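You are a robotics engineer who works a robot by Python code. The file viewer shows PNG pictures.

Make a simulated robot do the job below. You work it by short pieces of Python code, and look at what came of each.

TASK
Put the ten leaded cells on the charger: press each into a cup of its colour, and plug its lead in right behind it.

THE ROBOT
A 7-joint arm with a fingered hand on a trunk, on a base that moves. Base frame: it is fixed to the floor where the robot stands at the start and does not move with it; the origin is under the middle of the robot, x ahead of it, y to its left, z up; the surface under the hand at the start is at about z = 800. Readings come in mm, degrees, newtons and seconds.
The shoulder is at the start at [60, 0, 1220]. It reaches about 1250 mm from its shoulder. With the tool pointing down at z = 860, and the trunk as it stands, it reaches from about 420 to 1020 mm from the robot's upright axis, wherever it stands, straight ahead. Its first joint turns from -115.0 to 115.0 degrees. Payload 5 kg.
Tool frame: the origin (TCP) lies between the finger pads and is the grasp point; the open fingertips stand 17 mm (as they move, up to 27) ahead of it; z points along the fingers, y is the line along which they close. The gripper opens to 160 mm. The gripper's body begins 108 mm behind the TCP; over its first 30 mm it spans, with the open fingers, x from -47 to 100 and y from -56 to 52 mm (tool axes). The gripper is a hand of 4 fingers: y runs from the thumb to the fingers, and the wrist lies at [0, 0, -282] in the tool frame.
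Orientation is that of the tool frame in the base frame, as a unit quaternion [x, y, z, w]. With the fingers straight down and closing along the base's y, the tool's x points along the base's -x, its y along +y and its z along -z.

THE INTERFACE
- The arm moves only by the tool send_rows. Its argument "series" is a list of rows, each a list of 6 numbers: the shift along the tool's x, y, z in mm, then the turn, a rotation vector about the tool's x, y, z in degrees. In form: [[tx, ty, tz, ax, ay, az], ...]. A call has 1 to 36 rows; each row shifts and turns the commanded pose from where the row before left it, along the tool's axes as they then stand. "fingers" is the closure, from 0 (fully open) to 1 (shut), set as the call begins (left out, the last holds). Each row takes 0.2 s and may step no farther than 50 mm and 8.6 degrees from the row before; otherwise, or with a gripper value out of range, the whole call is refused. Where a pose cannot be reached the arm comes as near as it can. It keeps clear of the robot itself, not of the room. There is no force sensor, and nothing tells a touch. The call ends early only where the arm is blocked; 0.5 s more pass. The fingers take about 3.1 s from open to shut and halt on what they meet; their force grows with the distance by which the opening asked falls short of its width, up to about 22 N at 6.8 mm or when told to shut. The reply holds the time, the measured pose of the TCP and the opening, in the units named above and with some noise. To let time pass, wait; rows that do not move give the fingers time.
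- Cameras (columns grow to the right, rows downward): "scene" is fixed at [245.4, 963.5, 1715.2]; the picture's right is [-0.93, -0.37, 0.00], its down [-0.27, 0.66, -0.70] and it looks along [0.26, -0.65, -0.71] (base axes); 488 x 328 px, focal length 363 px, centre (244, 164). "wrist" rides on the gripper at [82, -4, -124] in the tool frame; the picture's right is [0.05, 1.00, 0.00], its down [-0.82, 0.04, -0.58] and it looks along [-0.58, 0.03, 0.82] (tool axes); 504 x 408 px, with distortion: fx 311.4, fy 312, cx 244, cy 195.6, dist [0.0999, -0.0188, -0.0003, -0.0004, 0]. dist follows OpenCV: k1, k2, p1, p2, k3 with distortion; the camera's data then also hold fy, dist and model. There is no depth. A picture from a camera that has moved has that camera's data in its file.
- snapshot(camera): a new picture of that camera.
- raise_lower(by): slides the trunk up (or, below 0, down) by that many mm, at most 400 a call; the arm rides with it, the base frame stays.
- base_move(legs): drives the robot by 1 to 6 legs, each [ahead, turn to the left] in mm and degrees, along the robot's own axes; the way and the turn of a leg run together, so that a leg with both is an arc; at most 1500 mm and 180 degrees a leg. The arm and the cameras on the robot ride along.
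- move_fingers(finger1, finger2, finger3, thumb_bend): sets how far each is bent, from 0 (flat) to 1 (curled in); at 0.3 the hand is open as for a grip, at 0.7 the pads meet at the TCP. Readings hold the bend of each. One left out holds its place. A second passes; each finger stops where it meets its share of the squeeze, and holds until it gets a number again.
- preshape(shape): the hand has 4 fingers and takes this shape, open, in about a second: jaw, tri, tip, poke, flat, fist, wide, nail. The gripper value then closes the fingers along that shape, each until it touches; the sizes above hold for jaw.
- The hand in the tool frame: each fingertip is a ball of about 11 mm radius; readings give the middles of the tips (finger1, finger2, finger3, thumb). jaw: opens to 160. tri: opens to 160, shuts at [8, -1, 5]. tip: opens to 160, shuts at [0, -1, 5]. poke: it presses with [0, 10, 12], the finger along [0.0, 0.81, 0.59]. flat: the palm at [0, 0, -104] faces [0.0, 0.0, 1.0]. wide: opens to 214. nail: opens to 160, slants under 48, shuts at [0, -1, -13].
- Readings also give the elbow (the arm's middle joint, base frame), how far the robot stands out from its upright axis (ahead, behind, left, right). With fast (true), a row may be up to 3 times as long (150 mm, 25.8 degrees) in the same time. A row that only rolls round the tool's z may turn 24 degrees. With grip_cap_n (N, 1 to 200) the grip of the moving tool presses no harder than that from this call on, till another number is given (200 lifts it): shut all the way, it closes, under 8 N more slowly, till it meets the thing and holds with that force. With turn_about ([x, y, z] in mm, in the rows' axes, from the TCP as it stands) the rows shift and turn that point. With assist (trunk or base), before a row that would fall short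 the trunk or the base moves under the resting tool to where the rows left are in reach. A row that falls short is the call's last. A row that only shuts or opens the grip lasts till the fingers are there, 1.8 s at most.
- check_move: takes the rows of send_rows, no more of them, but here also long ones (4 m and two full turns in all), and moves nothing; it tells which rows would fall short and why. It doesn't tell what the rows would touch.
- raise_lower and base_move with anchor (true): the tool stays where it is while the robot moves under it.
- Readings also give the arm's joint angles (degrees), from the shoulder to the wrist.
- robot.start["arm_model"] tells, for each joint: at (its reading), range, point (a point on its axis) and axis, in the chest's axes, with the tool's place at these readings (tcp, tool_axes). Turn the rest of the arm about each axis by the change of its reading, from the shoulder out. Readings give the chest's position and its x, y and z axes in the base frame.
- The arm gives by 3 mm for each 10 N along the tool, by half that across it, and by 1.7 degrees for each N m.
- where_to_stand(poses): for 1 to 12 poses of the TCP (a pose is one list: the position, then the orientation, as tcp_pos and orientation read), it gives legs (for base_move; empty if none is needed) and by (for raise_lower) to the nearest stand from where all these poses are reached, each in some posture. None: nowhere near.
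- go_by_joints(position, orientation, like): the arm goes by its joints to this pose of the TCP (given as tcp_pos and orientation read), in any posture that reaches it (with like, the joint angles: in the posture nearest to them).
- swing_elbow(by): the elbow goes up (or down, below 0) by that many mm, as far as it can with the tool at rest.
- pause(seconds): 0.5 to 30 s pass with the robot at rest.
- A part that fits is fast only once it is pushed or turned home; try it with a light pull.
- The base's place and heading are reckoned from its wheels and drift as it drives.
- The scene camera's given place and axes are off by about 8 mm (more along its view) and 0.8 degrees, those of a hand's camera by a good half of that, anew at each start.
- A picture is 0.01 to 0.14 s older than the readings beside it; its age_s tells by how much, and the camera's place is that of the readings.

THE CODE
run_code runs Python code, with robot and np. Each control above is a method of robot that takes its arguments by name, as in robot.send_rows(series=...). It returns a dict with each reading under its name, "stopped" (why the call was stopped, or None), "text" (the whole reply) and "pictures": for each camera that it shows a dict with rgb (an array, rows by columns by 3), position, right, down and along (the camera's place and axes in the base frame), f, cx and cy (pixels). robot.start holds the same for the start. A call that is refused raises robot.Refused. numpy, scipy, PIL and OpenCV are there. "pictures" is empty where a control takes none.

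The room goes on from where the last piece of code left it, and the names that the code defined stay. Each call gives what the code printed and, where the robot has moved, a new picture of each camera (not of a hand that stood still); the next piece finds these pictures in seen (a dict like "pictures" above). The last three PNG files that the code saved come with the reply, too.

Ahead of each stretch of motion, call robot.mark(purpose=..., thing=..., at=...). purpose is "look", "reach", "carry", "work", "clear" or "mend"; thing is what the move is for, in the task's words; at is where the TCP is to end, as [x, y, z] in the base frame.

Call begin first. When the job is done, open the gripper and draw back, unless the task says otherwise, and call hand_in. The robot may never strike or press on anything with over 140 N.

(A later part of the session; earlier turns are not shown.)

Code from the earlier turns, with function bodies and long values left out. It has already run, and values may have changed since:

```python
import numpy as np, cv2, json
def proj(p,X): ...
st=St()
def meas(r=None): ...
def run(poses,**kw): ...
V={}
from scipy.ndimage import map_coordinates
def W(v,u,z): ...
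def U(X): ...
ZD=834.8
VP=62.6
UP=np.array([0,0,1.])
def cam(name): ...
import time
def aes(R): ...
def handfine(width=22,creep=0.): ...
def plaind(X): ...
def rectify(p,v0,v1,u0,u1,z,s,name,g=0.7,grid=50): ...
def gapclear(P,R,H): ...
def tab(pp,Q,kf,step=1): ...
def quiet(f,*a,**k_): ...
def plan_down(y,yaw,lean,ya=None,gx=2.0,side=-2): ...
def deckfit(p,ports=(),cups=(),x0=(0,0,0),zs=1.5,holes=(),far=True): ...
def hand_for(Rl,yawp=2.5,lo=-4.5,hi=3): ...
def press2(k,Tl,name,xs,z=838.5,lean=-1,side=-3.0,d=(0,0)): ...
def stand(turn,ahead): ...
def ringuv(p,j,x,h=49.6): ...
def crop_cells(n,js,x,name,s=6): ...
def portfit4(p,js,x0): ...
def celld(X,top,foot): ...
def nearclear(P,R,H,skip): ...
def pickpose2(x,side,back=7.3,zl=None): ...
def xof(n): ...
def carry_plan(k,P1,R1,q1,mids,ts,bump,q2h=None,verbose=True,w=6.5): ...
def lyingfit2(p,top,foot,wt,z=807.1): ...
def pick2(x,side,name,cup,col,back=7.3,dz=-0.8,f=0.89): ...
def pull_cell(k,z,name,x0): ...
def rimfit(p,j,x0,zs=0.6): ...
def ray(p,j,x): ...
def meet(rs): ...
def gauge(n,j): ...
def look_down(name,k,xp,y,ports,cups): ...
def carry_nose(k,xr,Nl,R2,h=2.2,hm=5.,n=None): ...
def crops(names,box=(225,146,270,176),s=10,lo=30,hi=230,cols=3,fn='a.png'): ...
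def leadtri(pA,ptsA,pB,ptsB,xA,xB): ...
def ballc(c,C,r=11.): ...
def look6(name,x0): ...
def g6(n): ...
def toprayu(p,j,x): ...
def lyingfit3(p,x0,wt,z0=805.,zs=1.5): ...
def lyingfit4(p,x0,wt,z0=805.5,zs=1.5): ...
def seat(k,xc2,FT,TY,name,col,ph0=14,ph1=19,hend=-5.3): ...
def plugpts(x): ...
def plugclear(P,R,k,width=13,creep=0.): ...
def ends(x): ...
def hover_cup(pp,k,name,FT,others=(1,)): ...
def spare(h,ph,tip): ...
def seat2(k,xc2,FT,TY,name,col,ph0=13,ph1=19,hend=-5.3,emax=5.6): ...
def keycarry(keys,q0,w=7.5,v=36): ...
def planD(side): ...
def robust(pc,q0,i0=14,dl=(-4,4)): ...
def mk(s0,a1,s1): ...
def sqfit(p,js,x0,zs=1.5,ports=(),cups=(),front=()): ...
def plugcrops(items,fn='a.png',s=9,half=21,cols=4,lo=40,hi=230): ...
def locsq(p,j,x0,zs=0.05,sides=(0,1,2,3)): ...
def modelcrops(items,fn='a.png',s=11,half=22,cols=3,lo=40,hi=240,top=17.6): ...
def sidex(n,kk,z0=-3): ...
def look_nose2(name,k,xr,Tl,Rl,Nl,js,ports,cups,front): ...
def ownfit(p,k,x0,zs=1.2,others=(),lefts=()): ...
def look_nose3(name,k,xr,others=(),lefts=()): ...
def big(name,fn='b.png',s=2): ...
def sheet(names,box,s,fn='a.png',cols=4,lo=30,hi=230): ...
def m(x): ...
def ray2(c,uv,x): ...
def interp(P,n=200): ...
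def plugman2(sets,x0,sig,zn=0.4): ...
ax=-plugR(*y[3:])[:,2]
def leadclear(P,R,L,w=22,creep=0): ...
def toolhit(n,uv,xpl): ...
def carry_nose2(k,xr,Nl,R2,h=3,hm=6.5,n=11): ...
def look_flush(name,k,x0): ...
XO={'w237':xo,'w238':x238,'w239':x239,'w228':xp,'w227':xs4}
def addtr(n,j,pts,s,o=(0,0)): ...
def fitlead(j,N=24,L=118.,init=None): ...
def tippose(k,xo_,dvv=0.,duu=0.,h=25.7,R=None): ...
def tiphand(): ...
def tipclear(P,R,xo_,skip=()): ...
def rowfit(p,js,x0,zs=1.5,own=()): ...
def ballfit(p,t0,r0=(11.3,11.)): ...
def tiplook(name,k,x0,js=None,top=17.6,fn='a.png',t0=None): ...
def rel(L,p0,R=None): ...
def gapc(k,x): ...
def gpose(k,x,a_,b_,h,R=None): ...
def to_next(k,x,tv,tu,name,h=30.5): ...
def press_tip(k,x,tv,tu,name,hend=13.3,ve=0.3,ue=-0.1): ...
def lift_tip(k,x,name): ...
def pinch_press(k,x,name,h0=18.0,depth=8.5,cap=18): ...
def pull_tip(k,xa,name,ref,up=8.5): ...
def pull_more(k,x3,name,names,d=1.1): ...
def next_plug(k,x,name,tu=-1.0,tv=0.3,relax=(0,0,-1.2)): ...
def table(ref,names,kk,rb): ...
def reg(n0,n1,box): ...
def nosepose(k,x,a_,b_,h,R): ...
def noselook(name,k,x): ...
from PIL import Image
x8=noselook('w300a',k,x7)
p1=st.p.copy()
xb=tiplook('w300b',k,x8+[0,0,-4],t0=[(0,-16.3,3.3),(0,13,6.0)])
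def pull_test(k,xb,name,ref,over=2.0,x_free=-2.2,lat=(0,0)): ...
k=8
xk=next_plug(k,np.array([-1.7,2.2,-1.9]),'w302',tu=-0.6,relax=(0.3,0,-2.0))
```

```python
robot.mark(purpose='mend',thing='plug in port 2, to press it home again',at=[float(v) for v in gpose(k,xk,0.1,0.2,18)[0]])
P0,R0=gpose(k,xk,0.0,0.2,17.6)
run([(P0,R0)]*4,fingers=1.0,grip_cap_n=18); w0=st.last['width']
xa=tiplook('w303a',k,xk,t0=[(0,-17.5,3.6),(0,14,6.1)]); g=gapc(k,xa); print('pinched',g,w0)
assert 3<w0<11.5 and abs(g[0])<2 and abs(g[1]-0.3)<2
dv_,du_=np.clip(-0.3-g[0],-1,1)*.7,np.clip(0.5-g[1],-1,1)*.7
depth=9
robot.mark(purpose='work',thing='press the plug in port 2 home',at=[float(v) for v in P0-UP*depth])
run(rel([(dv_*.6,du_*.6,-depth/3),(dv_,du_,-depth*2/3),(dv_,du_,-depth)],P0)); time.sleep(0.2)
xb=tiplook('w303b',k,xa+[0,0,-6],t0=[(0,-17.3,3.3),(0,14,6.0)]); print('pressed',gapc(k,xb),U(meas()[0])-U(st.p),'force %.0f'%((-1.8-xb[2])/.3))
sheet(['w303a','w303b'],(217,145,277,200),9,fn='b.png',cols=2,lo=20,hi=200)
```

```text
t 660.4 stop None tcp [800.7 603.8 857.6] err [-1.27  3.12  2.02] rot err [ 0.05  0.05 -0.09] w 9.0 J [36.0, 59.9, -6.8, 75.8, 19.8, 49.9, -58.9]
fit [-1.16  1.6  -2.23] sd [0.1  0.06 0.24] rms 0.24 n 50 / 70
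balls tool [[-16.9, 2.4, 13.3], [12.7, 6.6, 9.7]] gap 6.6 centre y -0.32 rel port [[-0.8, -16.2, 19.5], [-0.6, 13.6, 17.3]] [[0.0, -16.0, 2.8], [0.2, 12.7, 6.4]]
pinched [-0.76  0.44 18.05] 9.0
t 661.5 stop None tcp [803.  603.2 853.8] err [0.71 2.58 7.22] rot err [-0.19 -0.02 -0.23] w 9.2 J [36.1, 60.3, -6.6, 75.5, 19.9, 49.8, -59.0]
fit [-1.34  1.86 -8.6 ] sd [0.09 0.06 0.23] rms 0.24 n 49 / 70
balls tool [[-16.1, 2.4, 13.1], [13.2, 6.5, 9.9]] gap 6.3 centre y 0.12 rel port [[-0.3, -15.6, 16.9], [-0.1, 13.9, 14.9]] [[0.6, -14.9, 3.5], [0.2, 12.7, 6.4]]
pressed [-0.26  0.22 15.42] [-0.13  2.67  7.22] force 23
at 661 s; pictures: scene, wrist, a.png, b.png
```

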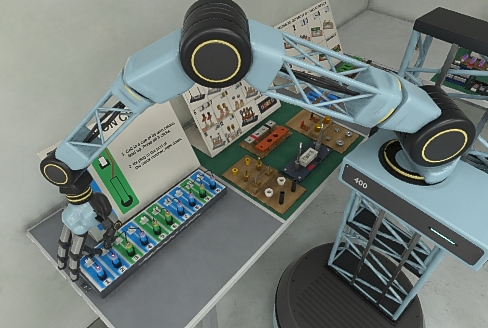

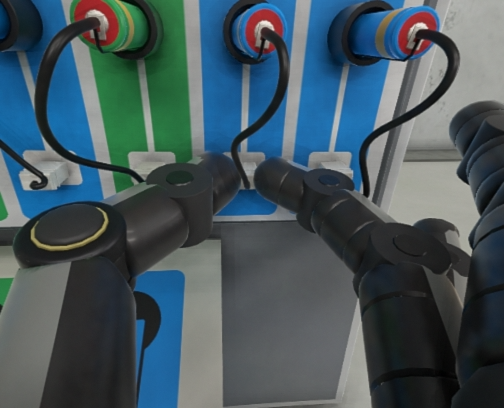

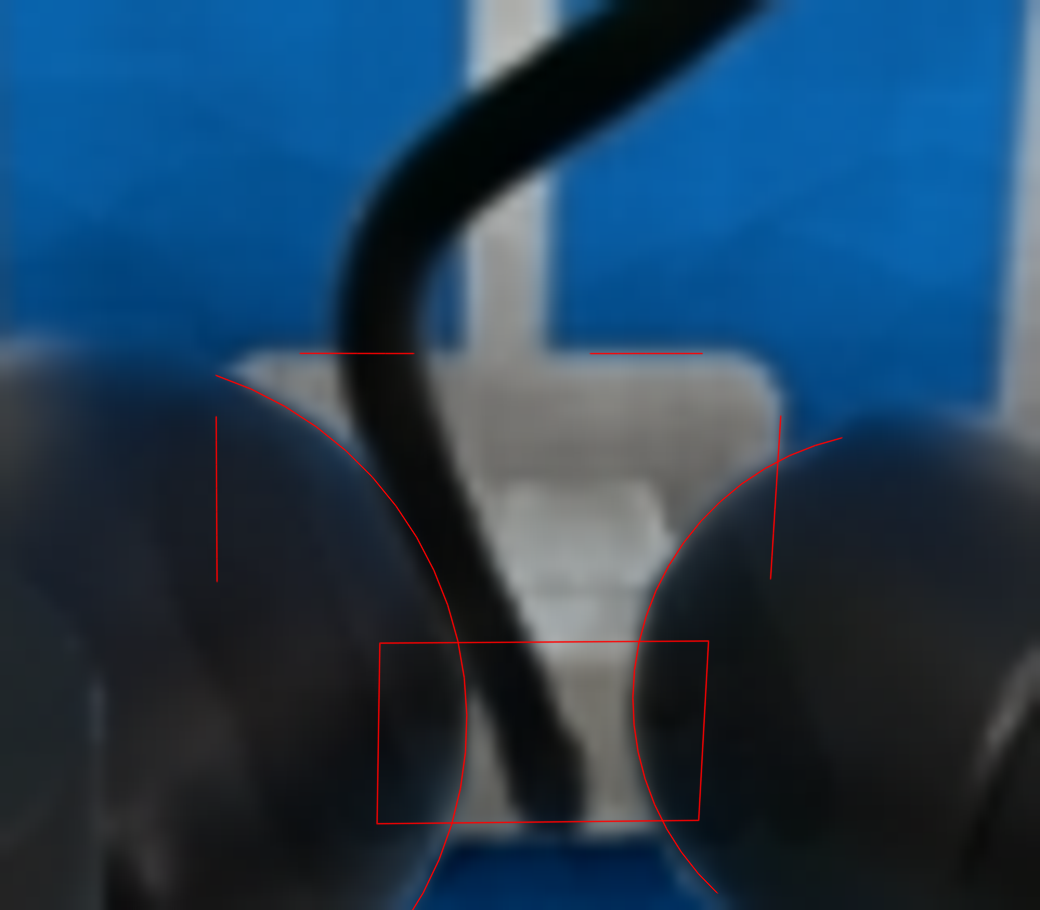

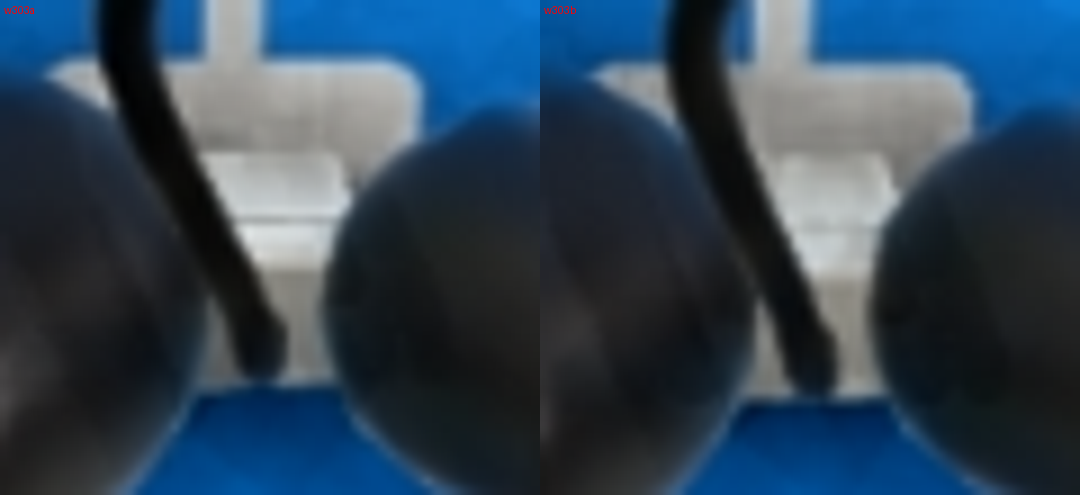

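```python
x3=pull_test(k,xb,'w304','w303',over=2.2,x_free=-2.0)
```

```text
t 662.3 stop None tcp [801.7 602.6 857.7] err [-0.59  1.98  0.9 ] rot err [ 0.08  0.17 -0.2 ] w 8.4 J [36.1, 59.9, -6.6, 75.8, 19.7, 49.9, -58.9]
fit [-1.09  2.16 -0.3 ] sd [0.09 0.06 0.23] rms 0.18 n 48 / 70
balls tool [[-16.7, 2.6, 13.3], [13.1, 6.8, 9.9]] gap 6.7 centre y -0.12 rel port [[-0.6, -16.5, 18.6], [-0.4, 13.5, 16.5]] [[-0.3, -16.2, 3.3], [0.2, 12.7, 6.4]]
pressed h 15.42 at 22 N; no-load h 16.85; a free plug would give 19.05; now 17.35 [-0.51 -0.08 17.35] reading err [-1.18  1.69  0.9 ]
at 662 s; pictures: scene, wrist, a.png, b.png
```

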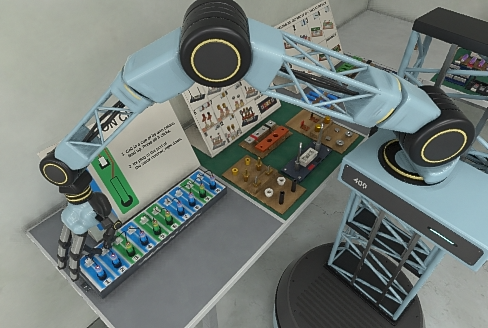

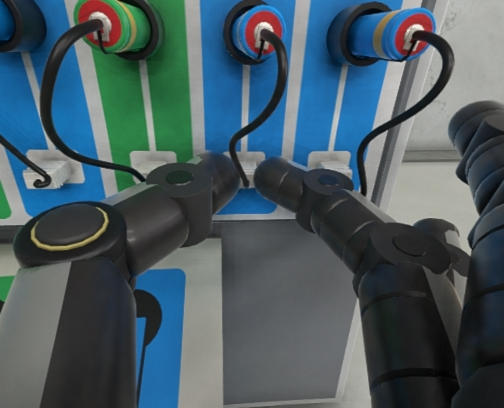

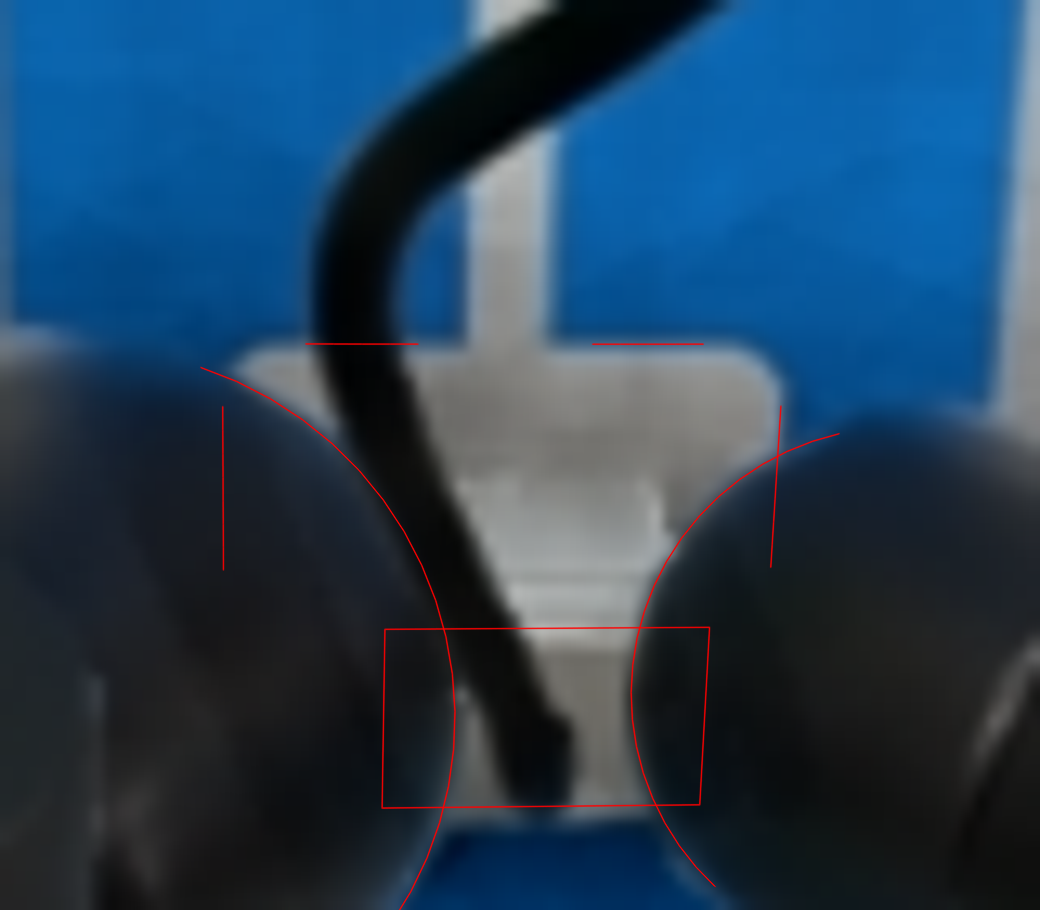

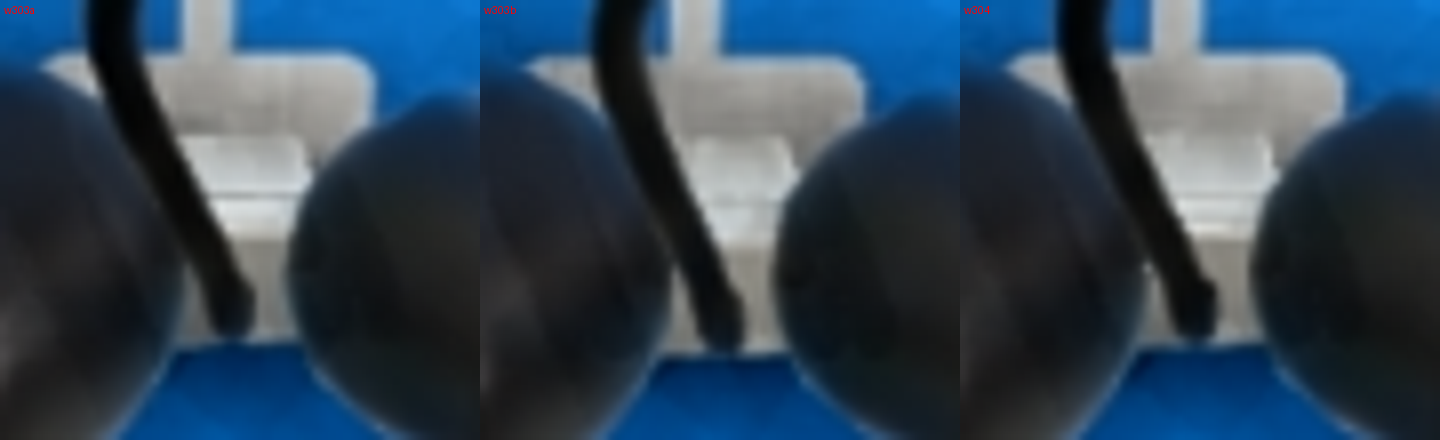

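```python
x4=pull_more(k,x3,'w305',['w303b','w304'],d=1.0)
```

```text
t 662.7 stop None tcp [803.3 601.7 857.9] err [1.01 1.08 0.1 ] rot err [ 0.08  0.17 -0.2 ] w 8.5 J [36.1, 59.9, -6.6, 75.8, 19.7, 49.9, -58.9]
fit [-1.24  2.02 -0.02] sd [0.1  0.06 0.23] rms 0.2 n 50 / 70
balls tool [[-16.7, 2.6, 13.2], [12.9, 6.7, 9.8]] gap 6.5 centre y -0.22 rel port [[-0.4, -16.4, 19.3], [-0.2, 13.4, 17.3]] [[-0.3, -16.2, 3.3], [0.2, 12.7, 6.4]]
asked 1.0 rose by picture 0.72, by readings 0.20 [-0.36  0.06 18.07] 8.5
at 663 s; pictures: scene, wrist, a.png, b.png
```

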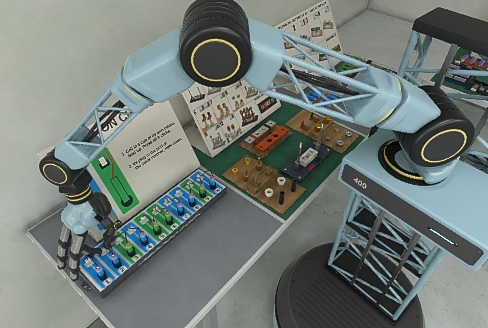

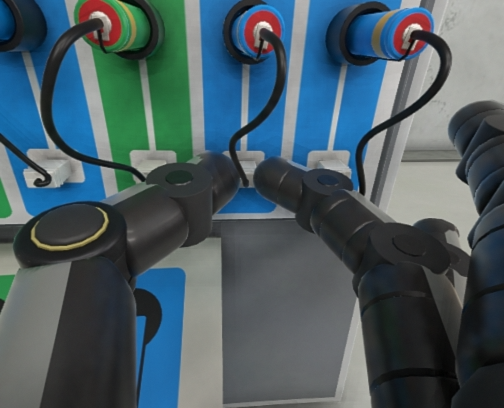

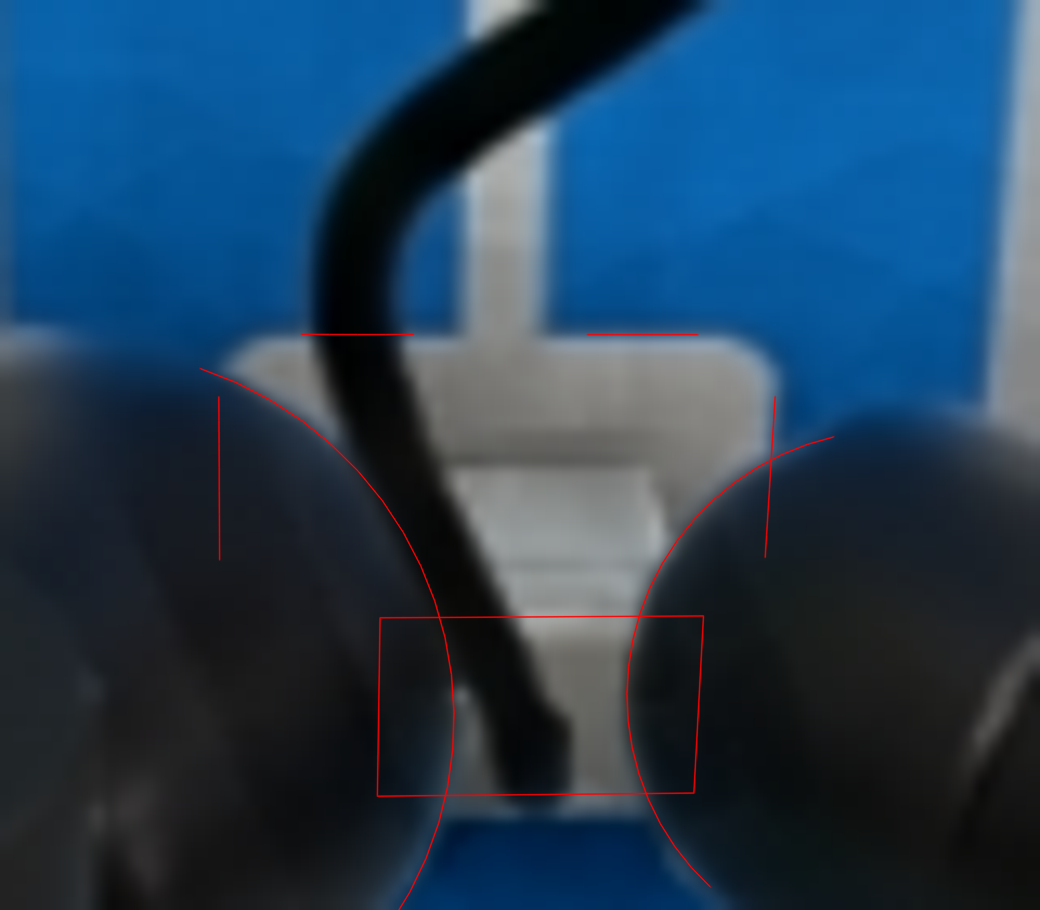

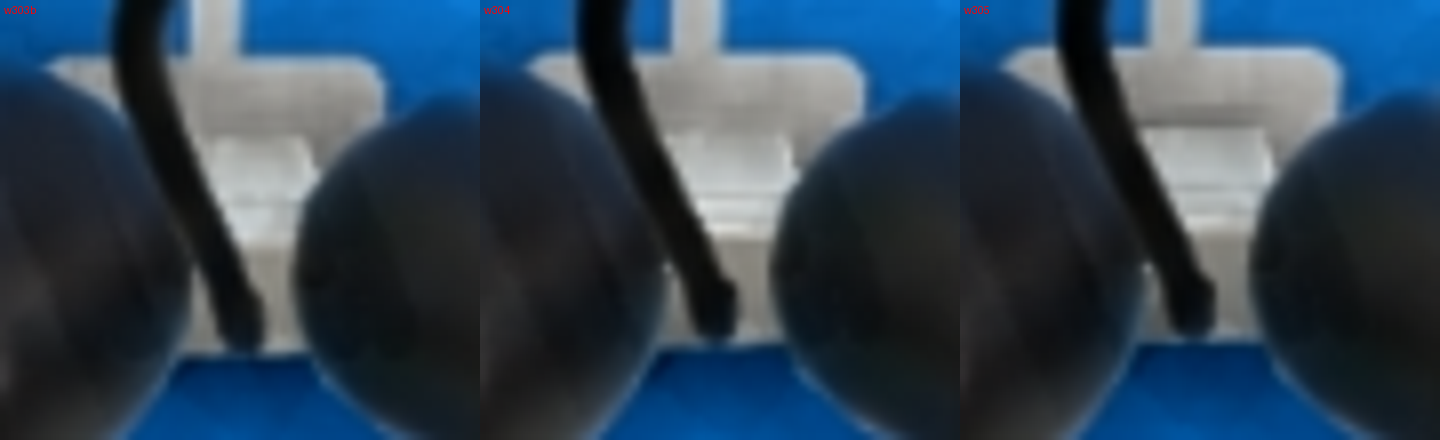

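```python
import matplotlib
matplotlib.use('Agg')
import matplotlib.pyplot as plt
from scipy.ndimage import map_coordinates
def prof_v(name,k,z,us=(1,3.5),vs=np.arange(-14,8,0.1)):
    p=V[name]; c=cam(p); x=XO[name]; g=np.asarray(p['rgb'],float)[...,0]
    out=[]
    for u in np.linspace(*us,6):
        uv=np.array([proj(c,W(*(x+[VP+v,46*k+u,ZD+z]))) for v in vs])
        out.append(map_coordinates(g,[uv[:,1],uv[:,0]],order=3))
    return vs,np.mean(out,0)
fig,ax=plt.subplots(3,2,figsize=(16,13))
for i,(kk,ns) in enumerate([(8,['w302','w303a','w303b','w304','w305']),(7,['w295','w296','w297','w298','w300b','w301']),(6,['w287','w293b','w294'])]):
    for n in ns:
        v,a=prof_v(n,kk,0,vs=np.arange(-12,1,0.1)); ax[i,0].plot(v,a,label=n)
        v,a=prof_v(n,kk,17.6,us=(1.5,2.8) if kk==8 else (-2,0),vs=np.arange(-6,8,0.1)); ax[i,1].plot(v,a,label=n)
    ax[i,0].legend(); ax[i,0].grid(); ax[i,1].grid()
plt.tight_layout(); plt.savefig('a.png',dpi=80)
```

```text
Traceback (most recent call last):
  File "code499", line 1, in <module>
    import matplotlib
ModuleNotFoundError: No module named 'matplotlib'
at 663 s; pictures: none, as the robot has not moved
```

```python
from scipy.ndimage import map_coordinates
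from PIL import ImageDraw
def prof_v(name,k,z,us=(1,3.5),vs=np.arange(-14,8,0.1)):
    p=V[name]; c=cam(p); x=XO[name]; g=np.asarray(p['rgb'],float)[...,0]
    out=[]
    for u in np.linspace(*us,6):
        uv=np.array([proj(c,W(*(x+[VP+v,46*k+u,ZD+z]))) for v in vs])
        out.append(map_coordinates(g,[uv[:,1],uv[:,0]],order=3))
    return vs,np.mean(out,0)
COL=[(0,0,0),(220,0,0),(0,150,0),(0,0,230),(230,130,0),(160,0,160),(0,160,160)]
def plots(panels,fn='a.png',cols=2,w=700,h=380):
    im=Image.new('RGB',(w*cols,h*((len(panels)+cols-1)//cols)),'white'); d=ImageDraw.Draw(im)
    for i,P in enumerate(panels):
        ox,oy=i%cols*w,i//cols*h; v=P[0][1]; X=lambda t:ox+20+(t-v[0])/(v[-1]-v[0])*(w-40); Y=lambda a:oy+h-20-a/230*(h-30)
        for t in range(int(np.ceil(v[0])),int(v[-1])+1):
            d.line([X(t),oy+10,X(t),oy+h-20],fill=(210,210,210)); d.text((X(t)-5,oy+h-16),str(t),fill='black')
        for j,(n,vv,a) in enumerate(P):
            d.line([(X(t),Y(b)) for t,b in zip(vv,a)],fill=COL[j%7],width=2); d.text((ox+25,oy+12+12*j),n,fill=COL[j%7])
    im.save(fn)
pan=[]
for kk,ns in [(8,['w302','w303a','w303b','w304','w305']),(7,['w295','w296','w297','w298','w300b','w301']),(6,['w287','w293b','w294'])]:
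    pan.append([(n,)+prof_v(n,kk,0,vs=np.arange(-12,1,0.1)) for n in ns])
    pan.append([(n,)+prof_v(n,kk,17.6,us=(1.8,2.8) if kk==8 else (-1.5,-0.5),vs=np.arange(-6,8,0.1)) for n in ns])
plots(pan)
```

```text
at 663 s; pictures: a.png
```

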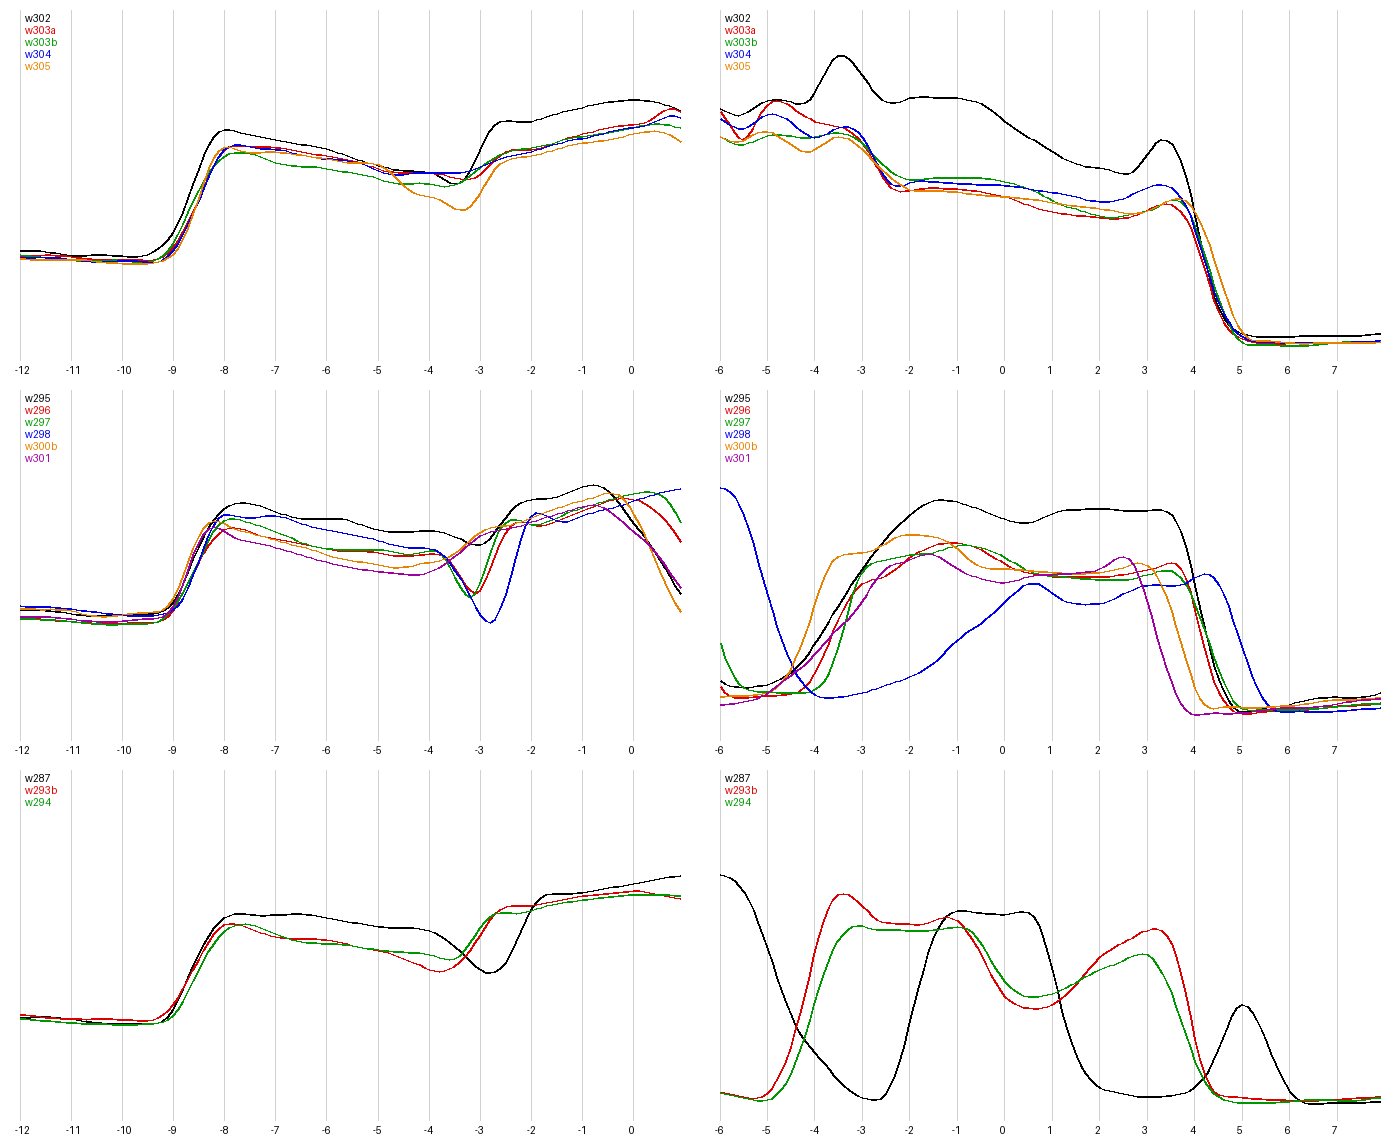

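```python
x5=pull_more(k,x4,'w306',['w304','w305'],d=0.8)
pan=[]
for kk,ns in [(8,['w302','w303b','w304','w305','w306'])]:
    pan.append([(n,)+prof_v(n,kk,0,vs=np.arange(-12,1,0.1)) for n in ns])
    pan.append([(n,)+prof_v(n,kk,17.6,us=(1.8,2.8),vs=np.arange(-6,8,0.1)) for n in ns])
plots(pan,'c.png'); print(U(meas()[0])-U(st.p))
```

```text
t 663.4 stop None tcp [803.4 603.6 861.5] err [1.11 2.98 2.9 ] rot err [-0.05  0.07 -0.22] w 6.9 J [36.1, 59.6, -6.7, 75.8, 19.7, 50.2, -58.8]
fit [-1.73  1.19 -4.08] sd [0.1  0.06 0.25] rms 0.23 n 55 / 70
balls tool [[-16.0, 4.2, 13.1], [8.8, 3.8, 10.8]] gap 1.0 centre y -2.47 rel port [[-0.2, -14.7, 22.6], [0.6, 10.0, 24.8]] [[-0.4, -12.5, 3.0], [-0.4, 9.1, 4.1]]
asked 0.8 rose by picture 4.86, by readings 3.60 [ 0.13  0.88 22.93] 6.9
[0.13 3.17 2.9 ]
at 663 s; pictures: scene, wrist, a.png, b.png, c.png
```

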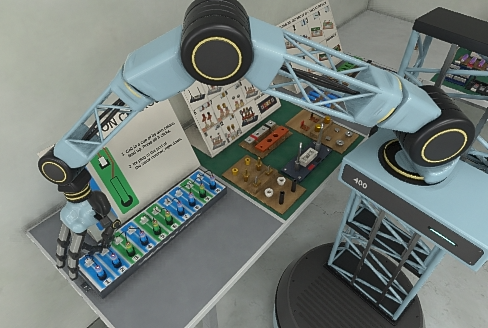

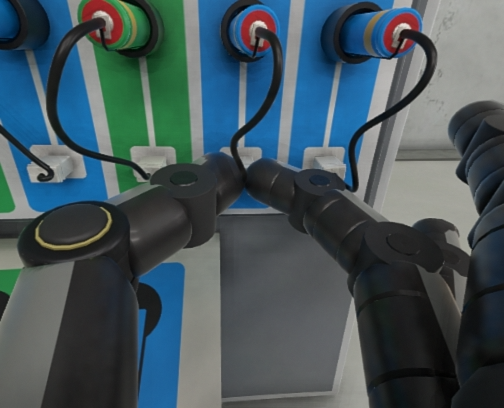

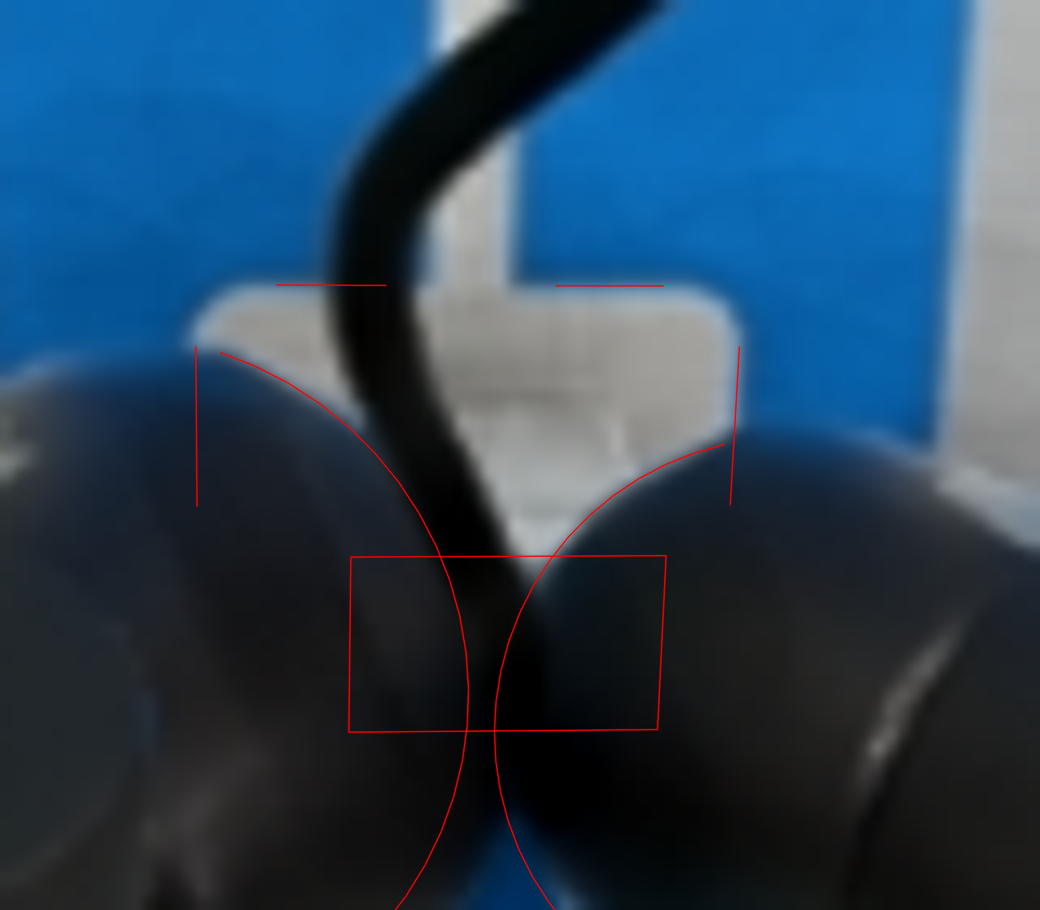

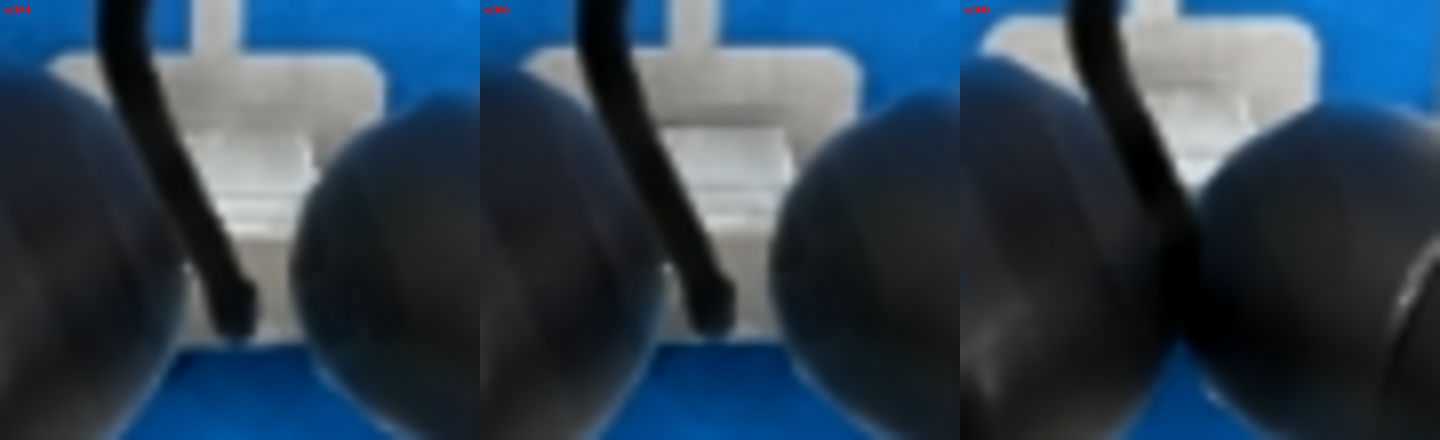

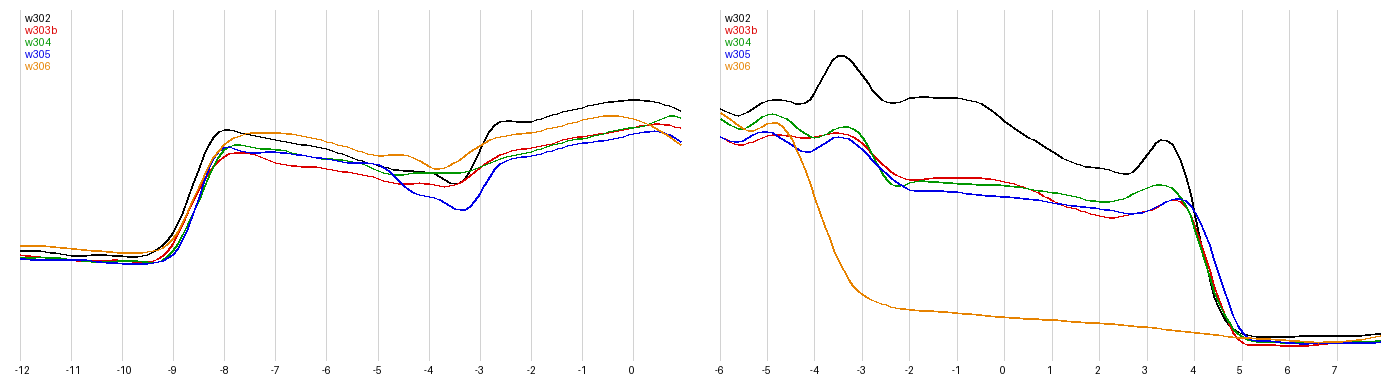

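```python
robot.mark(purpose='clear',thing='plug in port 2',at=[float(v) for v in st.p])
run(rel([(0,0,0.0)]*5,st.p.copy()),fingers=0.895); time.sleep(0.3)
x6=tiplook('w307',k,np.array([-1.5,1.8,-1.9]),t0=[(0,-22,3.7),(0,18.5,6.0)]); print(gapc(k,x6),st.last['width'])
pan=[]
for kk,ns in [(8,['w302','w303b','w307'])]:
    pan.append([(n,)+prof_v(n,kk,0,vs=np.arange(-12,1,0.1)) for n in ns])
    pan.append([(n,)+prof_v(n,kk,17.6,us=(1.8,2.8),vs=np.arange(-6,8,0.1)) for n in ns])
plots(pan,'c.png')
```

```text
t 665.1 stop None tcp [802.3 602.9 860.8] err [0.01 2.28 2.2 ] rot err [ 0.08  0.17 -0.2 ] w 17.6 J [36.1, 59.7, -6.7, 75.8, 19.7, 50.1, -58.8]
fit [-1.34  1.95 -2.15] sd [0.1  0.06 0.25] rms 0.32 n 60 / 70
balls tool [[-21.7, 3.0, 13.0], [19.7, 6.7, 10.3]] gap 18.2 centre y 0.35 rel port [[-0.6, -21.3, 21.5], [0.0, 20.3, 20.7]] [[0.0, -21.3, 4.1], [0.1, 19.1, 6.4]]
[-0.26  0.13 21.  ] 17.6
at 665 s; pictures: scene, wrist, a.png, c.png
```

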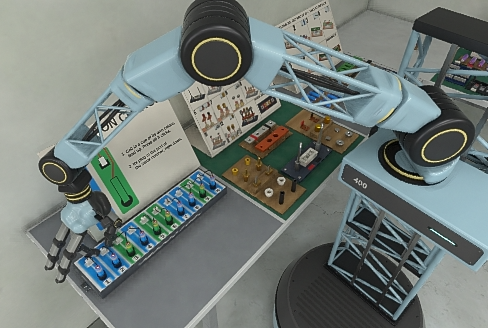

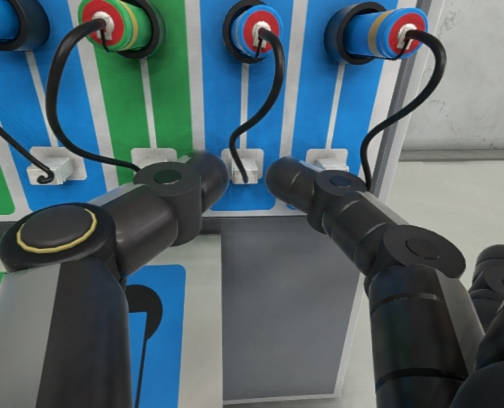

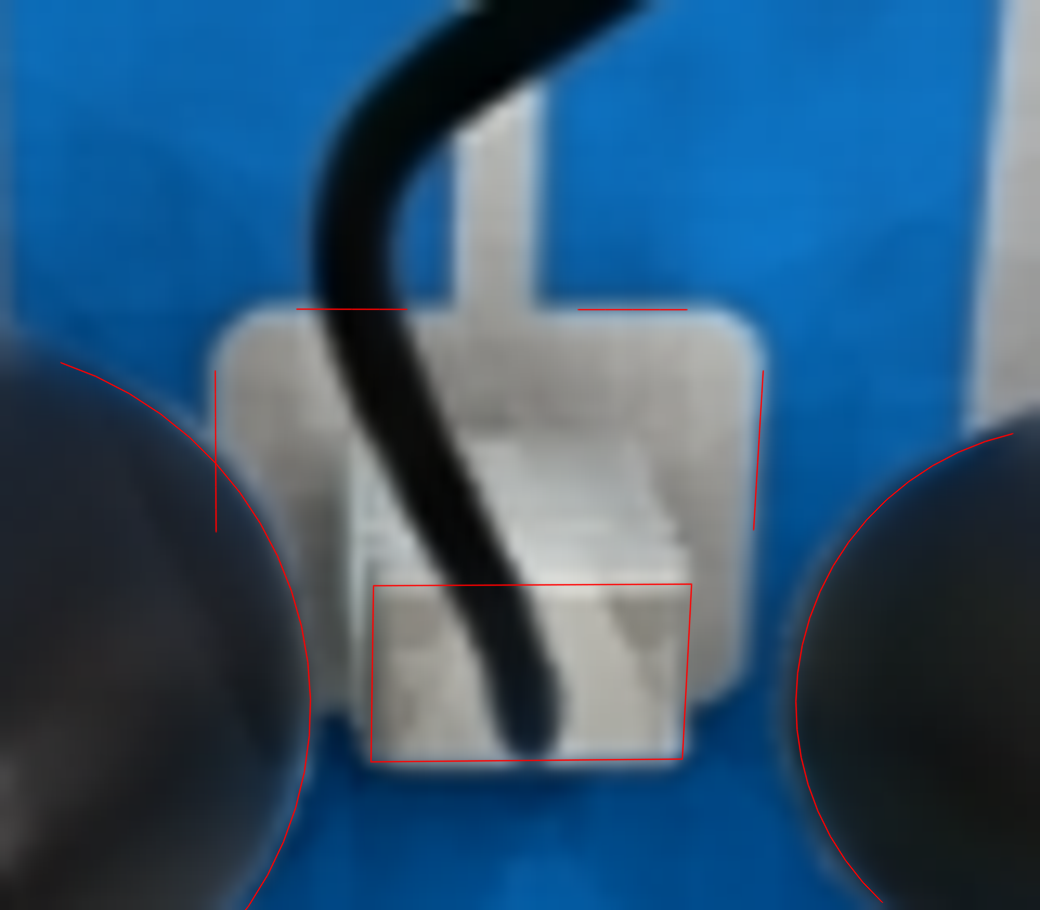

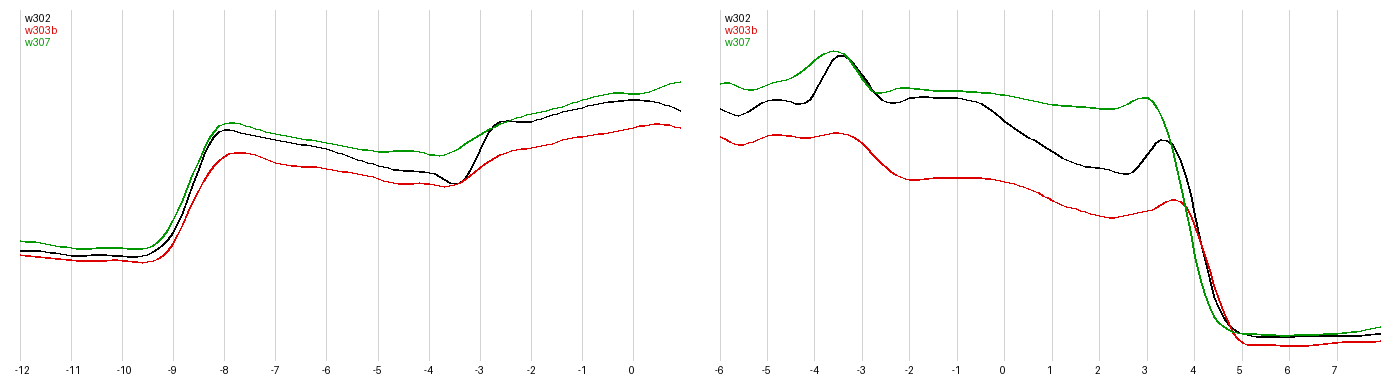

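```python
modelcrops([('w295',9,XO['w295'],True),('w299',9,XO['w299'],True),('w301',9,XO['w301'],True),('w307',6,XO['w307'],True),('w295',5,XO['w295'],True),('w286',4,XO['w286'],True)],s=11,half=24)
print([ (n,np.round(U(V[n]['cmd'][0]),0).tolist()) for n in V if n.startswith('w2') and 235<=int(n[1:4])<=268])
```

```text
[('w235', [61.0, 419.0, 845.0]), ('w236', [61.0, 419.0, 844.0]), ('w237', [75.0, 380.0, 932.0]), ('w238', [58.0, 255.0, 940.0]), ('w239', [58.0, 105.0, 940.0]), ('w240', [72.0, 3.0, 889.0]), ('w241', [63.0, 4.0, 867.0]), ('w242', [62.0, 3.0, 856.0]), ('w243', [62.0, 3.0, 852.0]), ('w244', [62.0, 3.0, 850.0]), ('w245', [71.0, 3.0, 877.0]), ('w246', [63.0, 47.0, 867.0]), ('w247', [62.0, 47.0, 850.0]), ('w248', [71.0, 47.0, 878.0]), ('w249', [62.0, 48.0, 856.0]), ('w250', [61.0, 49.0, 856.0]), ('w251', [61.0, 49.0, 856.0]), ('w252', [61.0, 49.0, 856.0]), ('w253', [61.0, 48.0, 848.0]), ('w254', [61.0, 48.0, 856.0]), ('w255', [61.0, 48.0, 857.0]), ('w256', [62.0, 93.0, 856.0]), ('w257a', [63.0, 95.0, 855.0]), ('w257b', [63.0, 95.0, 846.0]), ('w258', [63.0, 95.0, 855.0]), ('w259', [62.0, 140.0, 856.0]), ('w260a', [61.0, 141.0, 855.0]), ('w260b', [61.0, 140.0, 847.0]), ('w261', [61.0, 140.0, 855.0]), ('w262', [61.0, 140.0, 856.0]), ('w263', [62.0, 185.0, 856.0]), ('w264a', [62.0, 187.0, 855.0]), ('w264b', [62.0, 187.0, 846.0]), ('w265', [62.0, 187.0, 855.0]), ('w266', [62.0, 187.0, 856.0]), ('w267', [61.0, 186.0, 846.0]), ('w268', [61.0, 186.0, 854.0])]
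at 665 s; pictures: a.png
```

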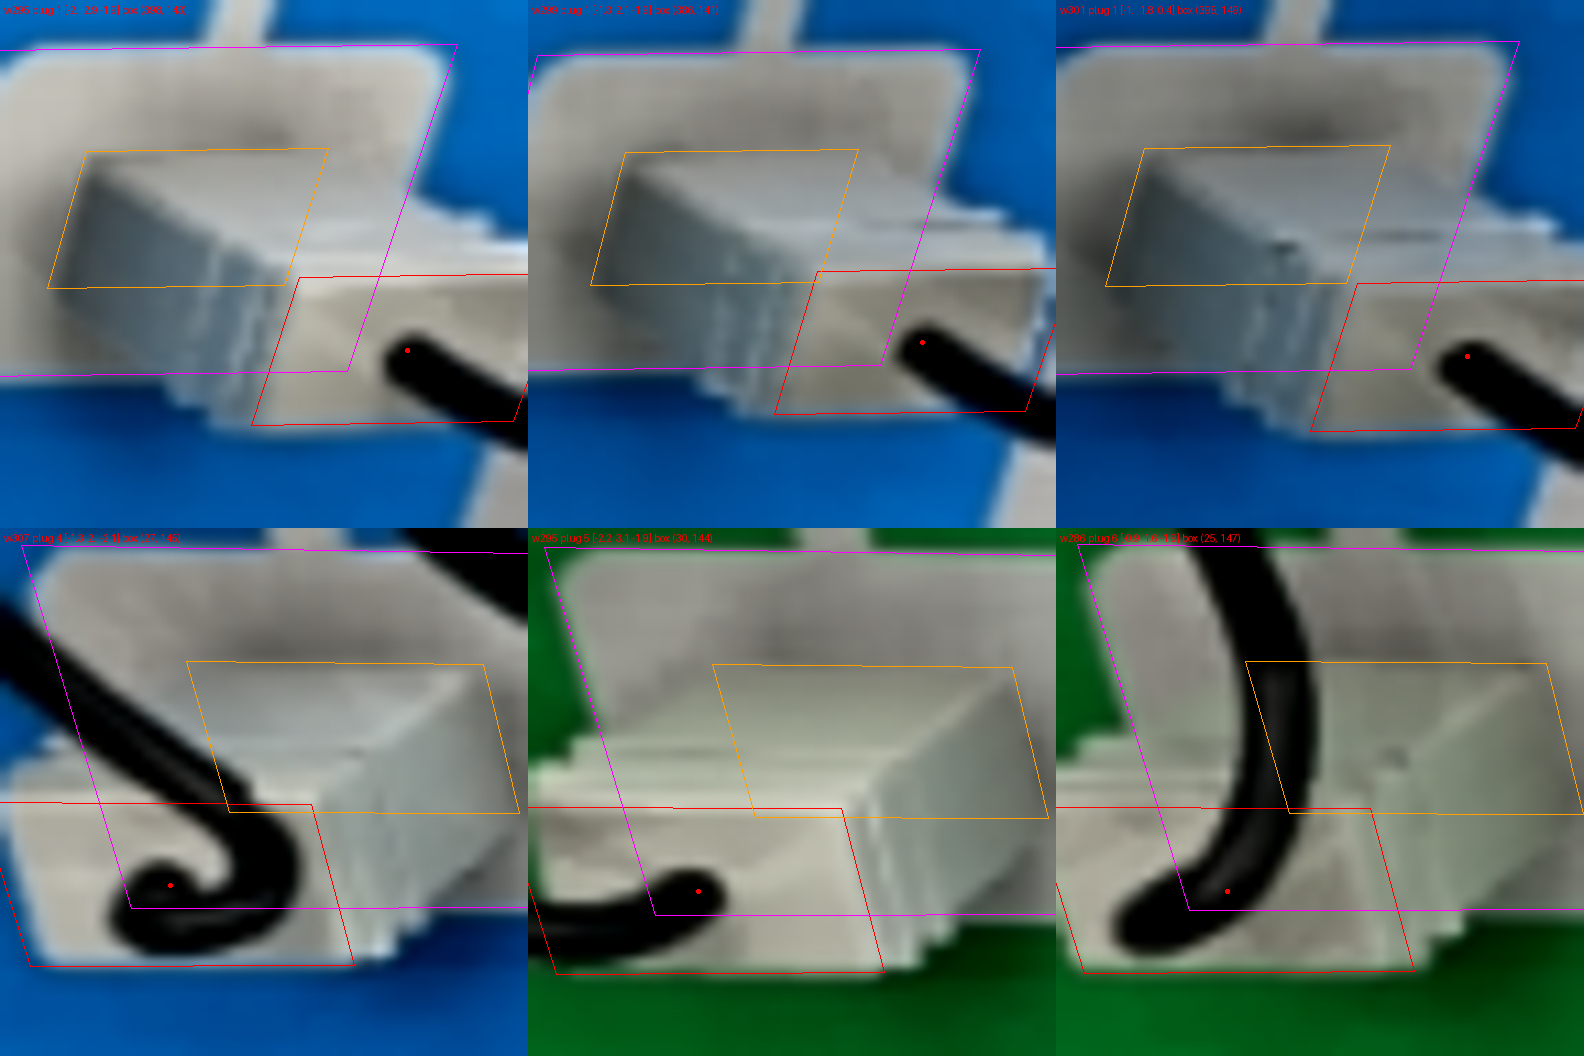

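```python
for n in ['w241','w242','w243','w244','w245','w246','w247','w248','w249','w250','w251','w252','w253','w254','w255','w256','w257a','w257b','w258','w259','w260a','w260b','w261','w262','w263']:
    p,R=V[n]['cmd']; kk=int(round(U(p)[1]/46))
    if n not in XO:
        try: XO[n]=rowfit(V[n],[j for j in (kk-1,kk,kk+1,kk+2) if 0<=j<=9],np.array([-1.5,2,-2.0]),zs=4,own=(kk-1,kk,kk+1))[0]
        except Exception as e: print(n,e); continue
    print(n,kk,XO[n].round(2),(U(p+R@np.array([0,-0.4,5.0]))-XO[n]-[VP,46*kk,ZD]).round(2),V[n]['width'])
sheet(['w241','w242','w243','w244','w245','w246','w247','w248','w249','w250','w251','w252','w253','w254','w255','w256','w257a','w257b','w258','w259','w260a','w260b','w261','w262'],(222,142,272,192),6,fn='a.png',cols=6,lo=0,hi=200)
```

```text
w241 0 [-1.81  2.64 -3.48] [ 1.13  0.85 30.8 ] 6.0
w242 0 [-1.03  2.75 -6.11] [-0.45  0.04 22.83] 7.0
w243 0 [-1.55  2.78 -8.26] [ 0.07  0.01 20.79] 8.9
fit [-1.76  0.13  0.49] sd [0.3  0.29 0.77] rms 0.65 n 27 / 62
w244 0 [-1.76  0.13  0.49] [ 0.29  2.66 10.03] 8.4
w245 0 [-1.51  2.1  -2.96] [ 9.03  0.69 40.48] 4.7
w246 1 [-2.18  1.44 -2.7 ] [ 1.38 -0.84 30.  ] 4.7
w247 1 [-3.    2.33 -5.19] [ 1.11 -0.98 15.79] 5.7
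w248 1 [-1.36  2.03 -2.13] [ 8.68 -0.69 39.93] 5.7
w249 1 [-2.35  2.32 -2.22] [ 1.25 -0.82 18.72] 18.1
w250 1 [-2.74  3.42 -1.74] [ 0.58 -0.8  17.51] 123.5
w251 1 [-1.84  1.52 -2.14] [-0.31  1.09 17.92] 19.6
w252 1 [-1.91  1.78 -2.02] [-0.24  0.84 17.8 ] 8.3
w253 1 [-1.83  2.58 -7.49] [-0.32 -0.26 15.27] 8.0
w254 1 [-1.58  2.15 -1.89] [-0.58  0.16 17.66] 5.3
w255 1 [-1.52  2.09 -2.3 ] [-0.43  0.33 19.57] 5.6
w256 2 [-0.45  2.07 -2.83] [-0.75 -1.27 19.33] 18.7
w257a 2 [-0.97  2.45 -2.55] [ 0.62  0.02 17.72] 9.8
w257b 2 [-1.61  2.3  -7.74] [ 0.89  0.34 14.41] 11.0
w258 2 [-1.75  2.02 -1.24] [ 1.03  0.62 16.41] 11.4
w259 3 [-2.51  2.37 -2.74] [ 1.61 -0.77 18.74] 15.9
w260a 3 [-1.9   1.66 -1.92] [-0.51  1.11 17.18] 7.5
w260b 3 [-1.68  1.55 -8.15] [-0.42  0.73 14.91] 7.6
w261 3 [-1.74  1.9  -1.49] [-0.36  0.38 16.75] 7.0
w262 3 [-1.67  1.97 -0.69] [-0.43  0.31 17.05] 6.8
w263 4 [-1.74  2.72 -3.01] [ 0.14 -1.62 19.01] 18.0
at 665 s; pictures: a.png
```

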